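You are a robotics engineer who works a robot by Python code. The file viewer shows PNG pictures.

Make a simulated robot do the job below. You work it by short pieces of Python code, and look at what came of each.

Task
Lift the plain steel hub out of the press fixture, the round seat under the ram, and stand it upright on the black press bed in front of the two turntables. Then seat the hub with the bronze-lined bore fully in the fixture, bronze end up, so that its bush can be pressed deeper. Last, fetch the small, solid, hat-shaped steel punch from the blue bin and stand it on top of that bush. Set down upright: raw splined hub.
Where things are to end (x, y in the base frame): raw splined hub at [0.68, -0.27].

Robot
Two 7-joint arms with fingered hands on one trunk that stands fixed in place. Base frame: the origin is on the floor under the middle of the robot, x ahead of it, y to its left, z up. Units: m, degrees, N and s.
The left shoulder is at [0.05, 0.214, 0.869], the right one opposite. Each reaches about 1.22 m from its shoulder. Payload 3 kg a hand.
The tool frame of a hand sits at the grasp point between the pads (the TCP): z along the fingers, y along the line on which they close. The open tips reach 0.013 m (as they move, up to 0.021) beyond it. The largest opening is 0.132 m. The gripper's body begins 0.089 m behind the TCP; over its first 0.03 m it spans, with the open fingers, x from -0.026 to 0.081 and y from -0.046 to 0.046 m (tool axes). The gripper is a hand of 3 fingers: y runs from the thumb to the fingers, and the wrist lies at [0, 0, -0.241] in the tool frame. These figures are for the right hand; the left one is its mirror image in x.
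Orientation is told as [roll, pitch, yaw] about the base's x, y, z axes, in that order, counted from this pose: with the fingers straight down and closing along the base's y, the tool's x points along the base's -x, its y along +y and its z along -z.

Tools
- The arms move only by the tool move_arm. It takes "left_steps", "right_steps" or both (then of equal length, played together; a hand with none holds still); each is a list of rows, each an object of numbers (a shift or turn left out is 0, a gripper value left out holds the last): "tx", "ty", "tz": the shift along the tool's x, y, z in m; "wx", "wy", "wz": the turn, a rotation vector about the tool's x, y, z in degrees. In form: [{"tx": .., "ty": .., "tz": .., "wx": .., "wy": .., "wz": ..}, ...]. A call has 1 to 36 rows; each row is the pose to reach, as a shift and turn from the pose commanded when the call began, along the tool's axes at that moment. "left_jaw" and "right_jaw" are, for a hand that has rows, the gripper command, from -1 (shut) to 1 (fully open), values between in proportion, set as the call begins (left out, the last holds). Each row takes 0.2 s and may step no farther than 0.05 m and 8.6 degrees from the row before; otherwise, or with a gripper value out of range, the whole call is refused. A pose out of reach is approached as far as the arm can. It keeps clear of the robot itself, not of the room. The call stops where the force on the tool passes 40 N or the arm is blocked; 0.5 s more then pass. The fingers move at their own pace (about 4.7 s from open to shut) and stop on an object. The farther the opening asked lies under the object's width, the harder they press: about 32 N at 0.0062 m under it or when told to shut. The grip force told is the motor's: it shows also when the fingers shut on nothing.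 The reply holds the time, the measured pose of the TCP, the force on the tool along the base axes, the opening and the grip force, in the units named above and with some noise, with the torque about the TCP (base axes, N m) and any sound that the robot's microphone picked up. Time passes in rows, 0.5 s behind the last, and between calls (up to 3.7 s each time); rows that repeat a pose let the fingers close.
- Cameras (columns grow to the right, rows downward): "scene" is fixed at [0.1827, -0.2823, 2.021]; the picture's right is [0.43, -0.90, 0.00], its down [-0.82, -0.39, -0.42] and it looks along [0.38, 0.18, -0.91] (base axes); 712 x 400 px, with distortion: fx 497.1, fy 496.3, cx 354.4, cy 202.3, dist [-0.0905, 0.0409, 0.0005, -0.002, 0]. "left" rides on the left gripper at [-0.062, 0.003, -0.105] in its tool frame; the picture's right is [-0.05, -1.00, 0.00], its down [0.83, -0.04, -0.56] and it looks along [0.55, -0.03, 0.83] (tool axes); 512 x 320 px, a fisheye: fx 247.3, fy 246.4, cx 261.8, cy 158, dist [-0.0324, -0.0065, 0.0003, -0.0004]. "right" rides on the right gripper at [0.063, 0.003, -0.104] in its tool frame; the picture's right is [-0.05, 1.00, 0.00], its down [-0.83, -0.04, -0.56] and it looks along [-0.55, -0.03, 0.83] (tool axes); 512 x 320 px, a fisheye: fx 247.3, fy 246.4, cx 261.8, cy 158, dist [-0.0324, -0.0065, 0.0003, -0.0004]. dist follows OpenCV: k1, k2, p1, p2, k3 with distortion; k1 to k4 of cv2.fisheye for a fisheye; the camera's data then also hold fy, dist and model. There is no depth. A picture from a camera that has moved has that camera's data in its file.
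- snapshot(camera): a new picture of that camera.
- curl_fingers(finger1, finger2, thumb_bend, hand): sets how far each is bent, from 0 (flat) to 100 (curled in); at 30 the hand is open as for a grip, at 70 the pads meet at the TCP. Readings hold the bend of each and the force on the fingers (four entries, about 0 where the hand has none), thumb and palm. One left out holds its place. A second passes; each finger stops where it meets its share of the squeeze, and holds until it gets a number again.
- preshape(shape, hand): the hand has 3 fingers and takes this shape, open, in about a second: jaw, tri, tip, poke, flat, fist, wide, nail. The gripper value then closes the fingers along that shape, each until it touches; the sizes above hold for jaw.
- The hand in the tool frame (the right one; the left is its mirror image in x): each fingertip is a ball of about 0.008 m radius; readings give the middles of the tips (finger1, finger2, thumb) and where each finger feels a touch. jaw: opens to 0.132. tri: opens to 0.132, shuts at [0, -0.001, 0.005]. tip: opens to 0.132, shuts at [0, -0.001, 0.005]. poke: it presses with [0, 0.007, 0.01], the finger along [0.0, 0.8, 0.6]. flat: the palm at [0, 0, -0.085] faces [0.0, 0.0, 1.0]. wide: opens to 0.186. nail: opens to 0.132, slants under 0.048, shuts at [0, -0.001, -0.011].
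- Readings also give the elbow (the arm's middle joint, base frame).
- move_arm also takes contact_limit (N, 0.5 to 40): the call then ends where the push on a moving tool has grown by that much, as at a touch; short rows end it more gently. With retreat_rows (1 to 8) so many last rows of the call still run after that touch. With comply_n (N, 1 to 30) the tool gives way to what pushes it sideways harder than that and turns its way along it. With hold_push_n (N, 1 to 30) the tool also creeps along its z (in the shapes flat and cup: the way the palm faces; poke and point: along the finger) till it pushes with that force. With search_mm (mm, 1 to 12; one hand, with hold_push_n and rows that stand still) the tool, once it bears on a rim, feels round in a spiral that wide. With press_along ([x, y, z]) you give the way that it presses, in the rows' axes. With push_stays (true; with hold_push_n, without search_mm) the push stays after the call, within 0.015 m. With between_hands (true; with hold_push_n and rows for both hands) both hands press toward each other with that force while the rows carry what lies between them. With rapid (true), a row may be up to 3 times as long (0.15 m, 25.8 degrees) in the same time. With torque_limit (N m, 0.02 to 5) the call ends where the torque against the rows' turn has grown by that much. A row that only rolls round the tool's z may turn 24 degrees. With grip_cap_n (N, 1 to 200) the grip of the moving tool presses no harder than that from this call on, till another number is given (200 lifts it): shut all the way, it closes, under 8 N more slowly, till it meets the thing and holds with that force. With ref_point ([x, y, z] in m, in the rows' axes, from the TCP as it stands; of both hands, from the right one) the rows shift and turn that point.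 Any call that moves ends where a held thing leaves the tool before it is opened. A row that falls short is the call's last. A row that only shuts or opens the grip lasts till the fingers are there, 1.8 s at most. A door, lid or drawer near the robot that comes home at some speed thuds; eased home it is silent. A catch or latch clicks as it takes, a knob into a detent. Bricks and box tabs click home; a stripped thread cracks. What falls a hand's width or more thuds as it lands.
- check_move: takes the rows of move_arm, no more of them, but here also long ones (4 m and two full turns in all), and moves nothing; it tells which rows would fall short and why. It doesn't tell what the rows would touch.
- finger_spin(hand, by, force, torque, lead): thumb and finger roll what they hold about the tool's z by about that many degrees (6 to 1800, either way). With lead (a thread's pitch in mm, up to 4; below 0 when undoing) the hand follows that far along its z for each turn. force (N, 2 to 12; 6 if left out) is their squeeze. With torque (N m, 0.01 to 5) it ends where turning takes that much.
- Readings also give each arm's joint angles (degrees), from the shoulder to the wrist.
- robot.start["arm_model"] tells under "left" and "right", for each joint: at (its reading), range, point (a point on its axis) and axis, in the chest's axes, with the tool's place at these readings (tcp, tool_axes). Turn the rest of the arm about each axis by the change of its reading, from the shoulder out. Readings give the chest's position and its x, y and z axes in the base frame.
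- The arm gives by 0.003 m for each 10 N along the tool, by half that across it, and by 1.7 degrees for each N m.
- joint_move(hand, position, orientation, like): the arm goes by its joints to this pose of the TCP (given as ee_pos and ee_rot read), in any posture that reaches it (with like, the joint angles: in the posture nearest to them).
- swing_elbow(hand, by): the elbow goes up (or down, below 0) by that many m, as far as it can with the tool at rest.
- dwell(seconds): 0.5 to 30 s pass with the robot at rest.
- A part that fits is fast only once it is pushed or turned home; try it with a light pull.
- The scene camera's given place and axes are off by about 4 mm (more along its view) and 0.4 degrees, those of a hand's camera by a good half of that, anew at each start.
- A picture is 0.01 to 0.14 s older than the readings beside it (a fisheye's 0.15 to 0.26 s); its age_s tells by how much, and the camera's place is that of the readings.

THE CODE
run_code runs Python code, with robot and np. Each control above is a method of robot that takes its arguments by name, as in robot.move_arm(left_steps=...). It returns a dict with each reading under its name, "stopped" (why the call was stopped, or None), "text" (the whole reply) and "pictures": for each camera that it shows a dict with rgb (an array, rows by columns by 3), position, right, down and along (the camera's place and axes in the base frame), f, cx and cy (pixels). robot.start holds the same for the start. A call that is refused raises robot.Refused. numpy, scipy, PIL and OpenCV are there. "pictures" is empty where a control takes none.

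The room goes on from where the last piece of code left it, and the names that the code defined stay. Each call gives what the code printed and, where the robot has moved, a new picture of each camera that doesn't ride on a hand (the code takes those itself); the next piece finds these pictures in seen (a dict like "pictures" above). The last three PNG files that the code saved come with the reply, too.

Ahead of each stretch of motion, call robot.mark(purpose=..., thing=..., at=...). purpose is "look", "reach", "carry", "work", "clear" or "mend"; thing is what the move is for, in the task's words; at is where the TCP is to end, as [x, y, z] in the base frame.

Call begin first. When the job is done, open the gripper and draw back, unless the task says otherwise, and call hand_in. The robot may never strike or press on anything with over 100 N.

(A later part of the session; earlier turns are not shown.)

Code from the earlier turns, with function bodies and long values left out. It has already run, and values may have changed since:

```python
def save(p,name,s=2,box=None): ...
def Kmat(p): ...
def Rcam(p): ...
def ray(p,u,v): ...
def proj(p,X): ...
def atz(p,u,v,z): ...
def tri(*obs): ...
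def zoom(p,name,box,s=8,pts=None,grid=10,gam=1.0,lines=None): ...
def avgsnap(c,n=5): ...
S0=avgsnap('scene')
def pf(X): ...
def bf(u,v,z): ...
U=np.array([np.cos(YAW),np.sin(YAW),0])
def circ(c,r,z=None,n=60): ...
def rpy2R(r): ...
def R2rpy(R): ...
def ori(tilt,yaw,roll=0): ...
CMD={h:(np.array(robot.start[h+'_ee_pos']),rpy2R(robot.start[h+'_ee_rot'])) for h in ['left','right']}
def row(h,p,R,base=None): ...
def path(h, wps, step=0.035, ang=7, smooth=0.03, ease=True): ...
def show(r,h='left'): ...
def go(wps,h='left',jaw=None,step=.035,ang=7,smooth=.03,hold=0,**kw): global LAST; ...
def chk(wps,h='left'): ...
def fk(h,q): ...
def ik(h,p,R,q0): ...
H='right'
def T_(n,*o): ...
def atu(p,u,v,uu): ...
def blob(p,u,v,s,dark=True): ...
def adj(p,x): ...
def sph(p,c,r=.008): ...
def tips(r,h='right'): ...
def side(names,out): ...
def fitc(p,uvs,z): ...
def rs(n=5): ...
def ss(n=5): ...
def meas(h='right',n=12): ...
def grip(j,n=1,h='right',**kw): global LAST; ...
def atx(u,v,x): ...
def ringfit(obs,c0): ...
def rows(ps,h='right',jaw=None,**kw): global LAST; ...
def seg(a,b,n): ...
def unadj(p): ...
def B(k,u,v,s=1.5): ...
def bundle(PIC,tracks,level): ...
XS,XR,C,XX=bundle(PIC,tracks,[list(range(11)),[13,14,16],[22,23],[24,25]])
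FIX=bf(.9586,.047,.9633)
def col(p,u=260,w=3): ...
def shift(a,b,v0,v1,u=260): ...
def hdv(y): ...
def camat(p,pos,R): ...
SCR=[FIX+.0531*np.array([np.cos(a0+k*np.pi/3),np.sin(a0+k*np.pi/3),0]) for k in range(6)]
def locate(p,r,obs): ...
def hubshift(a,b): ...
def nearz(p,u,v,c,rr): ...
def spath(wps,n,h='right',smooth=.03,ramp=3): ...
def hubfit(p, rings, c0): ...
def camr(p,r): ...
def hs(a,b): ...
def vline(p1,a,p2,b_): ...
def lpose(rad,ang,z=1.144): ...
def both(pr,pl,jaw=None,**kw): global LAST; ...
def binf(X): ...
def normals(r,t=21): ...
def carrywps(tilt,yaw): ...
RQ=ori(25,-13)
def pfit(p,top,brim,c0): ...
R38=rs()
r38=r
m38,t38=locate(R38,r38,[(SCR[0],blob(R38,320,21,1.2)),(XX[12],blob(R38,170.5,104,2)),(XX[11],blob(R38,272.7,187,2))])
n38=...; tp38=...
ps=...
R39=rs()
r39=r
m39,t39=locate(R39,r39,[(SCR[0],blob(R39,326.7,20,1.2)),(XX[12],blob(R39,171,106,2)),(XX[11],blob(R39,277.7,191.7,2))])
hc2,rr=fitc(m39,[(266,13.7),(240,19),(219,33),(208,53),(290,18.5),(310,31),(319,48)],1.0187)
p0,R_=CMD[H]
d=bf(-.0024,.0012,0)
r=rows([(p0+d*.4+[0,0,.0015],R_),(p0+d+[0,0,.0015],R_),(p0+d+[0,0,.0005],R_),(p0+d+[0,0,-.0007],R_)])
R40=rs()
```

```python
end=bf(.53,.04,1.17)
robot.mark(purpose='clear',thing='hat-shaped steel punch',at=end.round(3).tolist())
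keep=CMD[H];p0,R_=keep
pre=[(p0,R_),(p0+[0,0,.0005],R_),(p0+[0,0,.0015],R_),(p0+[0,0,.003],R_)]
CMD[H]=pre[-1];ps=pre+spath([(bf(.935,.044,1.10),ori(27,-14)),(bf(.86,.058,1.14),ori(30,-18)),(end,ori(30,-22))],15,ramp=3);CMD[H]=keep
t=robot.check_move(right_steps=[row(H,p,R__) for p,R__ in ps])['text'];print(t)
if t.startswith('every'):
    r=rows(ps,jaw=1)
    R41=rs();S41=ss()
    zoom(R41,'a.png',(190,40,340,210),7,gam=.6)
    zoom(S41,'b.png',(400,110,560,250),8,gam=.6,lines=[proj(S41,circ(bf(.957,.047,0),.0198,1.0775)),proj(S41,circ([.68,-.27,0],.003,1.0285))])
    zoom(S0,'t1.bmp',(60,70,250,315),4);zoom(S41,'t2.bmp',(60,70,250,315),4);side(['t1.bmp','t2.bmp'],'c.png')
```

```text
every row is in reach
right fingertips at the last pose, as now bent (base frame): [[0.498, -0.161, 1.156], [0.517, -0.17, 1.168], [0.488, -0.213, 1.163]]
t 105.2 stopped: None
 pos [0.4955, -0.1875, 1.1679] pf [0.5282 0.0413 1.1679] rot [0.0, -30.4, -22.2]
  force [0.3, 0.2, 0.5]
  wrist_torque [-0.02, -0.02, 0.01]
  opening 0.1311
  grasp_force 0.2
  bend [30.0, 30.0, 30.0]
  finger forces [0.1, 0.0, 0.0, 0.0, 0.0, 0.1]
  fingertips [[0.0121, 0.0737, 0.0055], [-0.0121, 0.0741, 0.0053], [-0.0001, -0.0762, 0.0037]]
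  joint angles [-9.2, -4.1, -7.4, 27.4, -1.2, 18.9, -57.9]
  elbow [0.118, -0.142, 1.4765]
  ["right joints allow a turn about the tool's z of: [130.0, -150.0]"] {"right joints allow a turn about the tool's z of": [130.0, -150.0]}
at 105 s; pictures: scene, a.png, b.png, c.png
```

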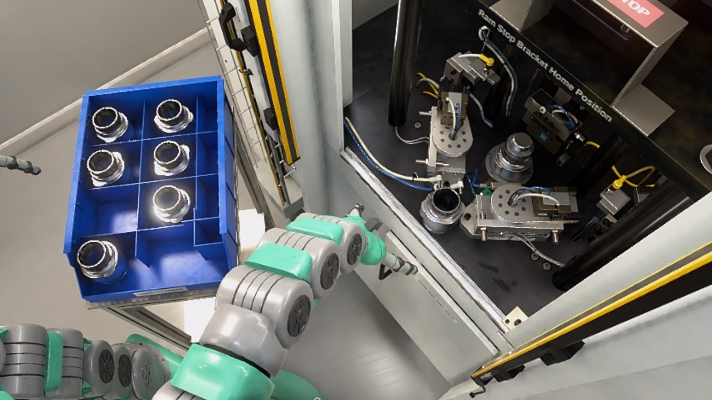

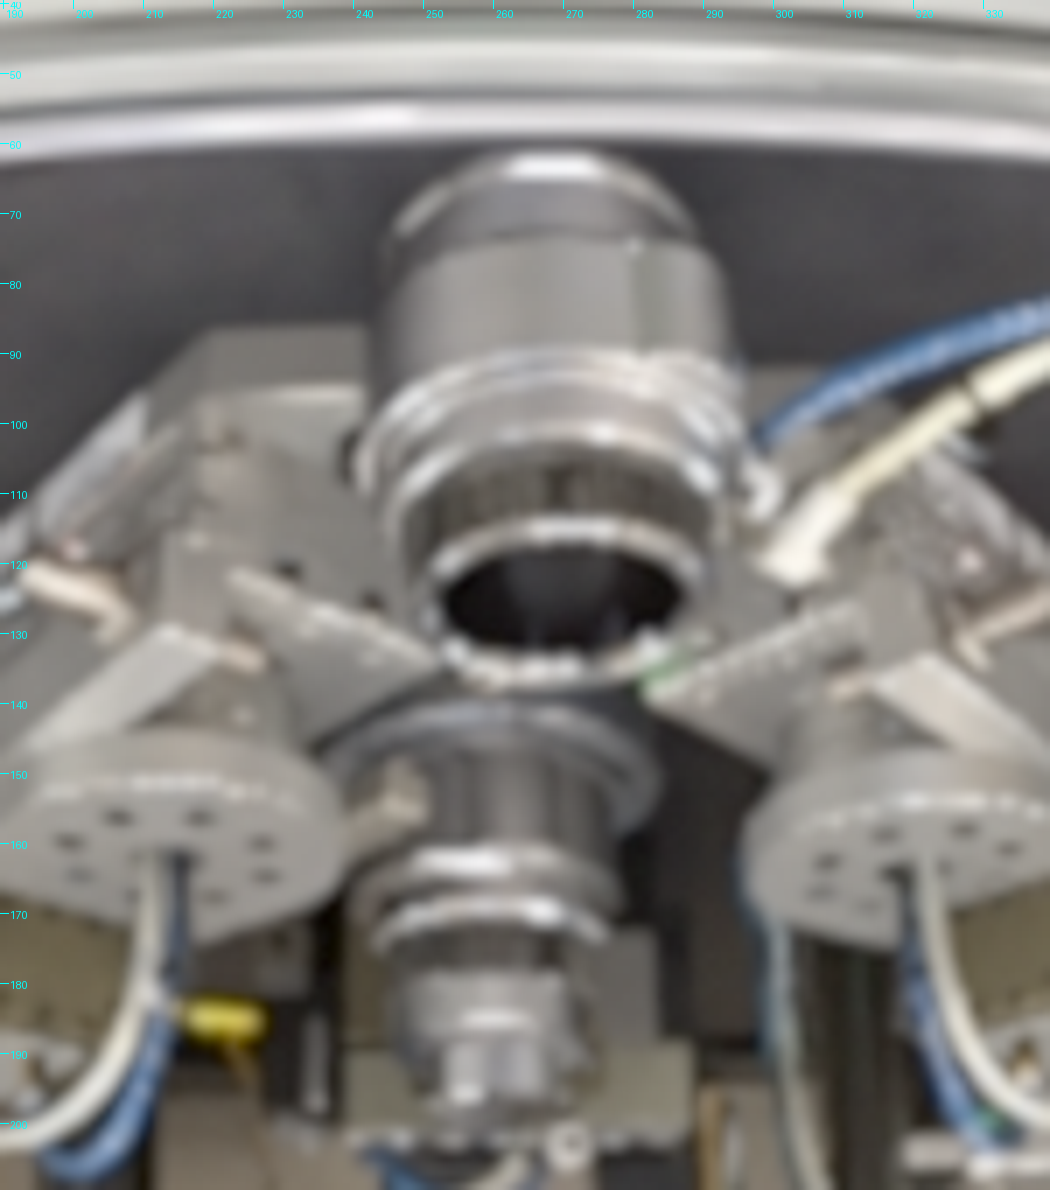

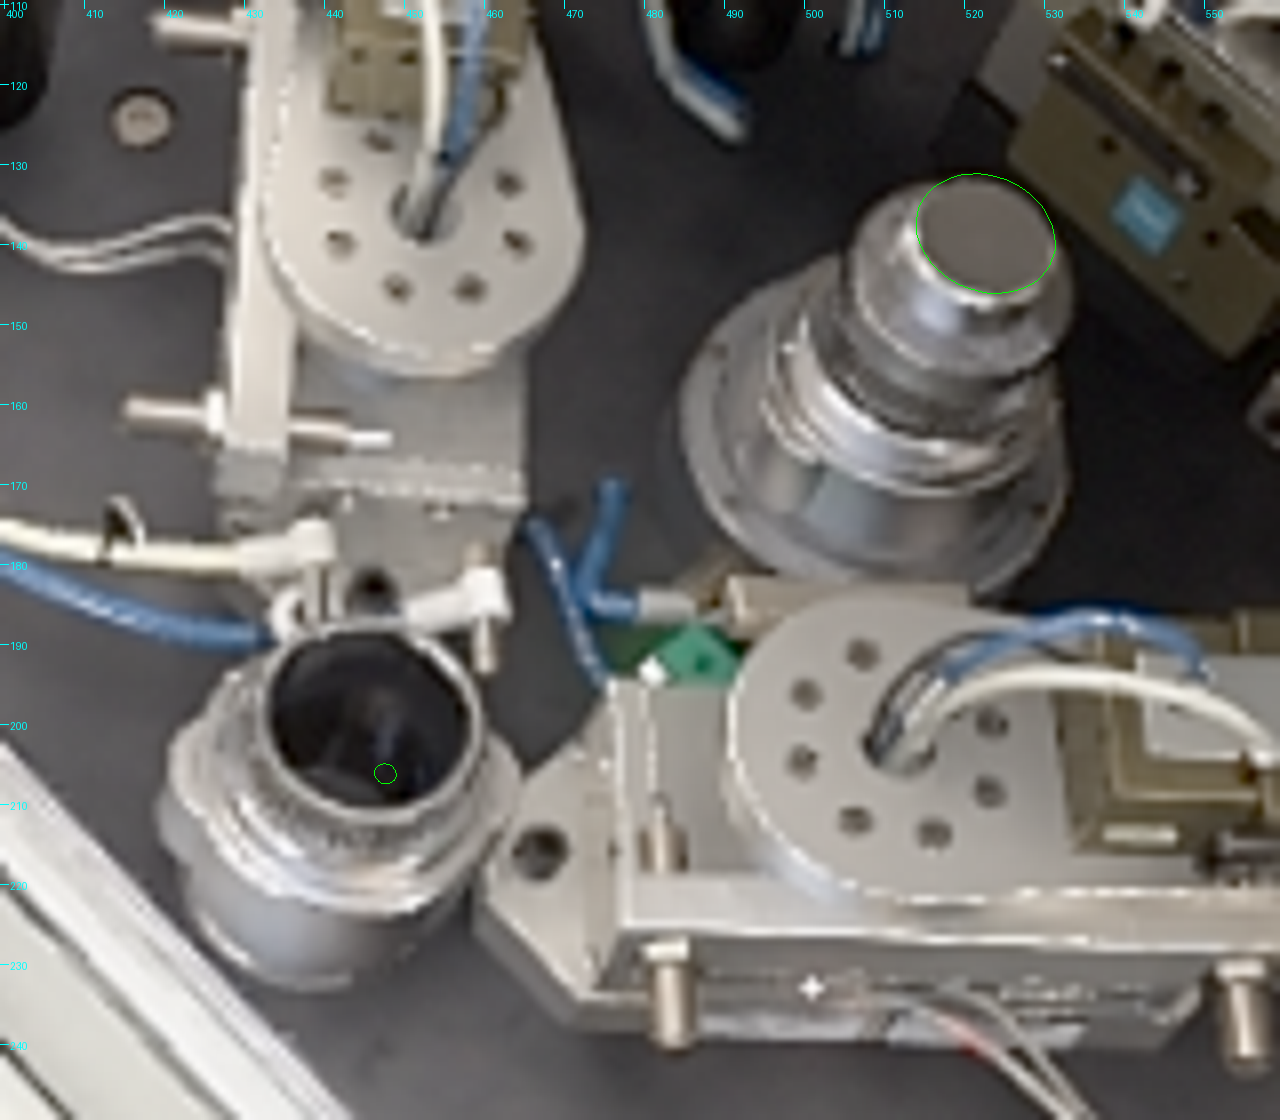

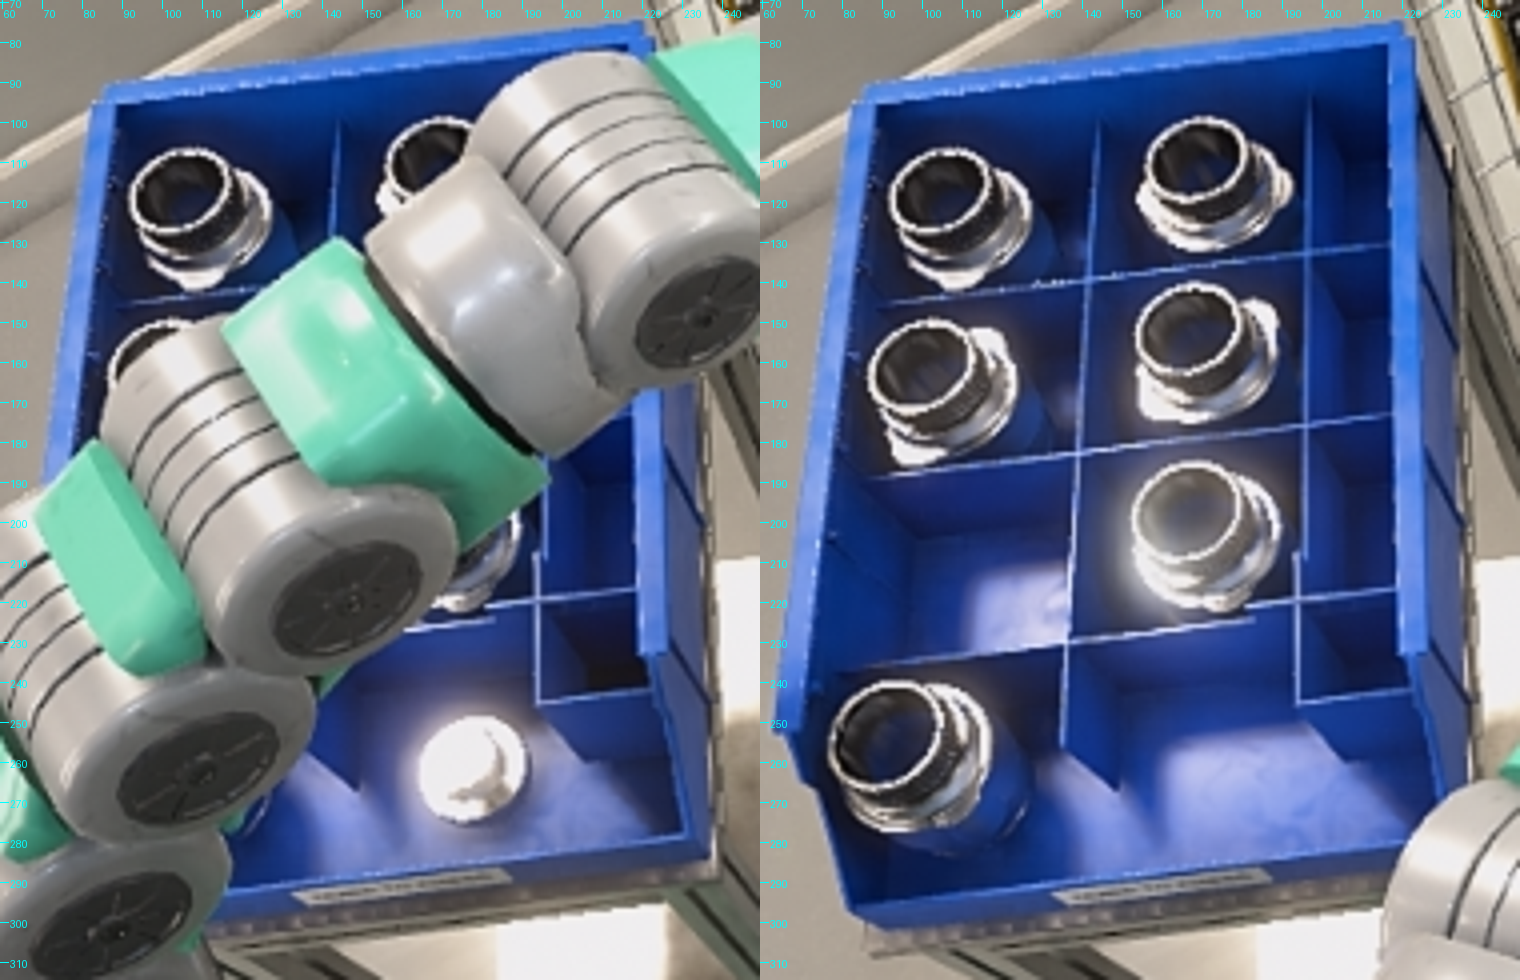

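Request:
hand_in()

```text
Handed in.
```

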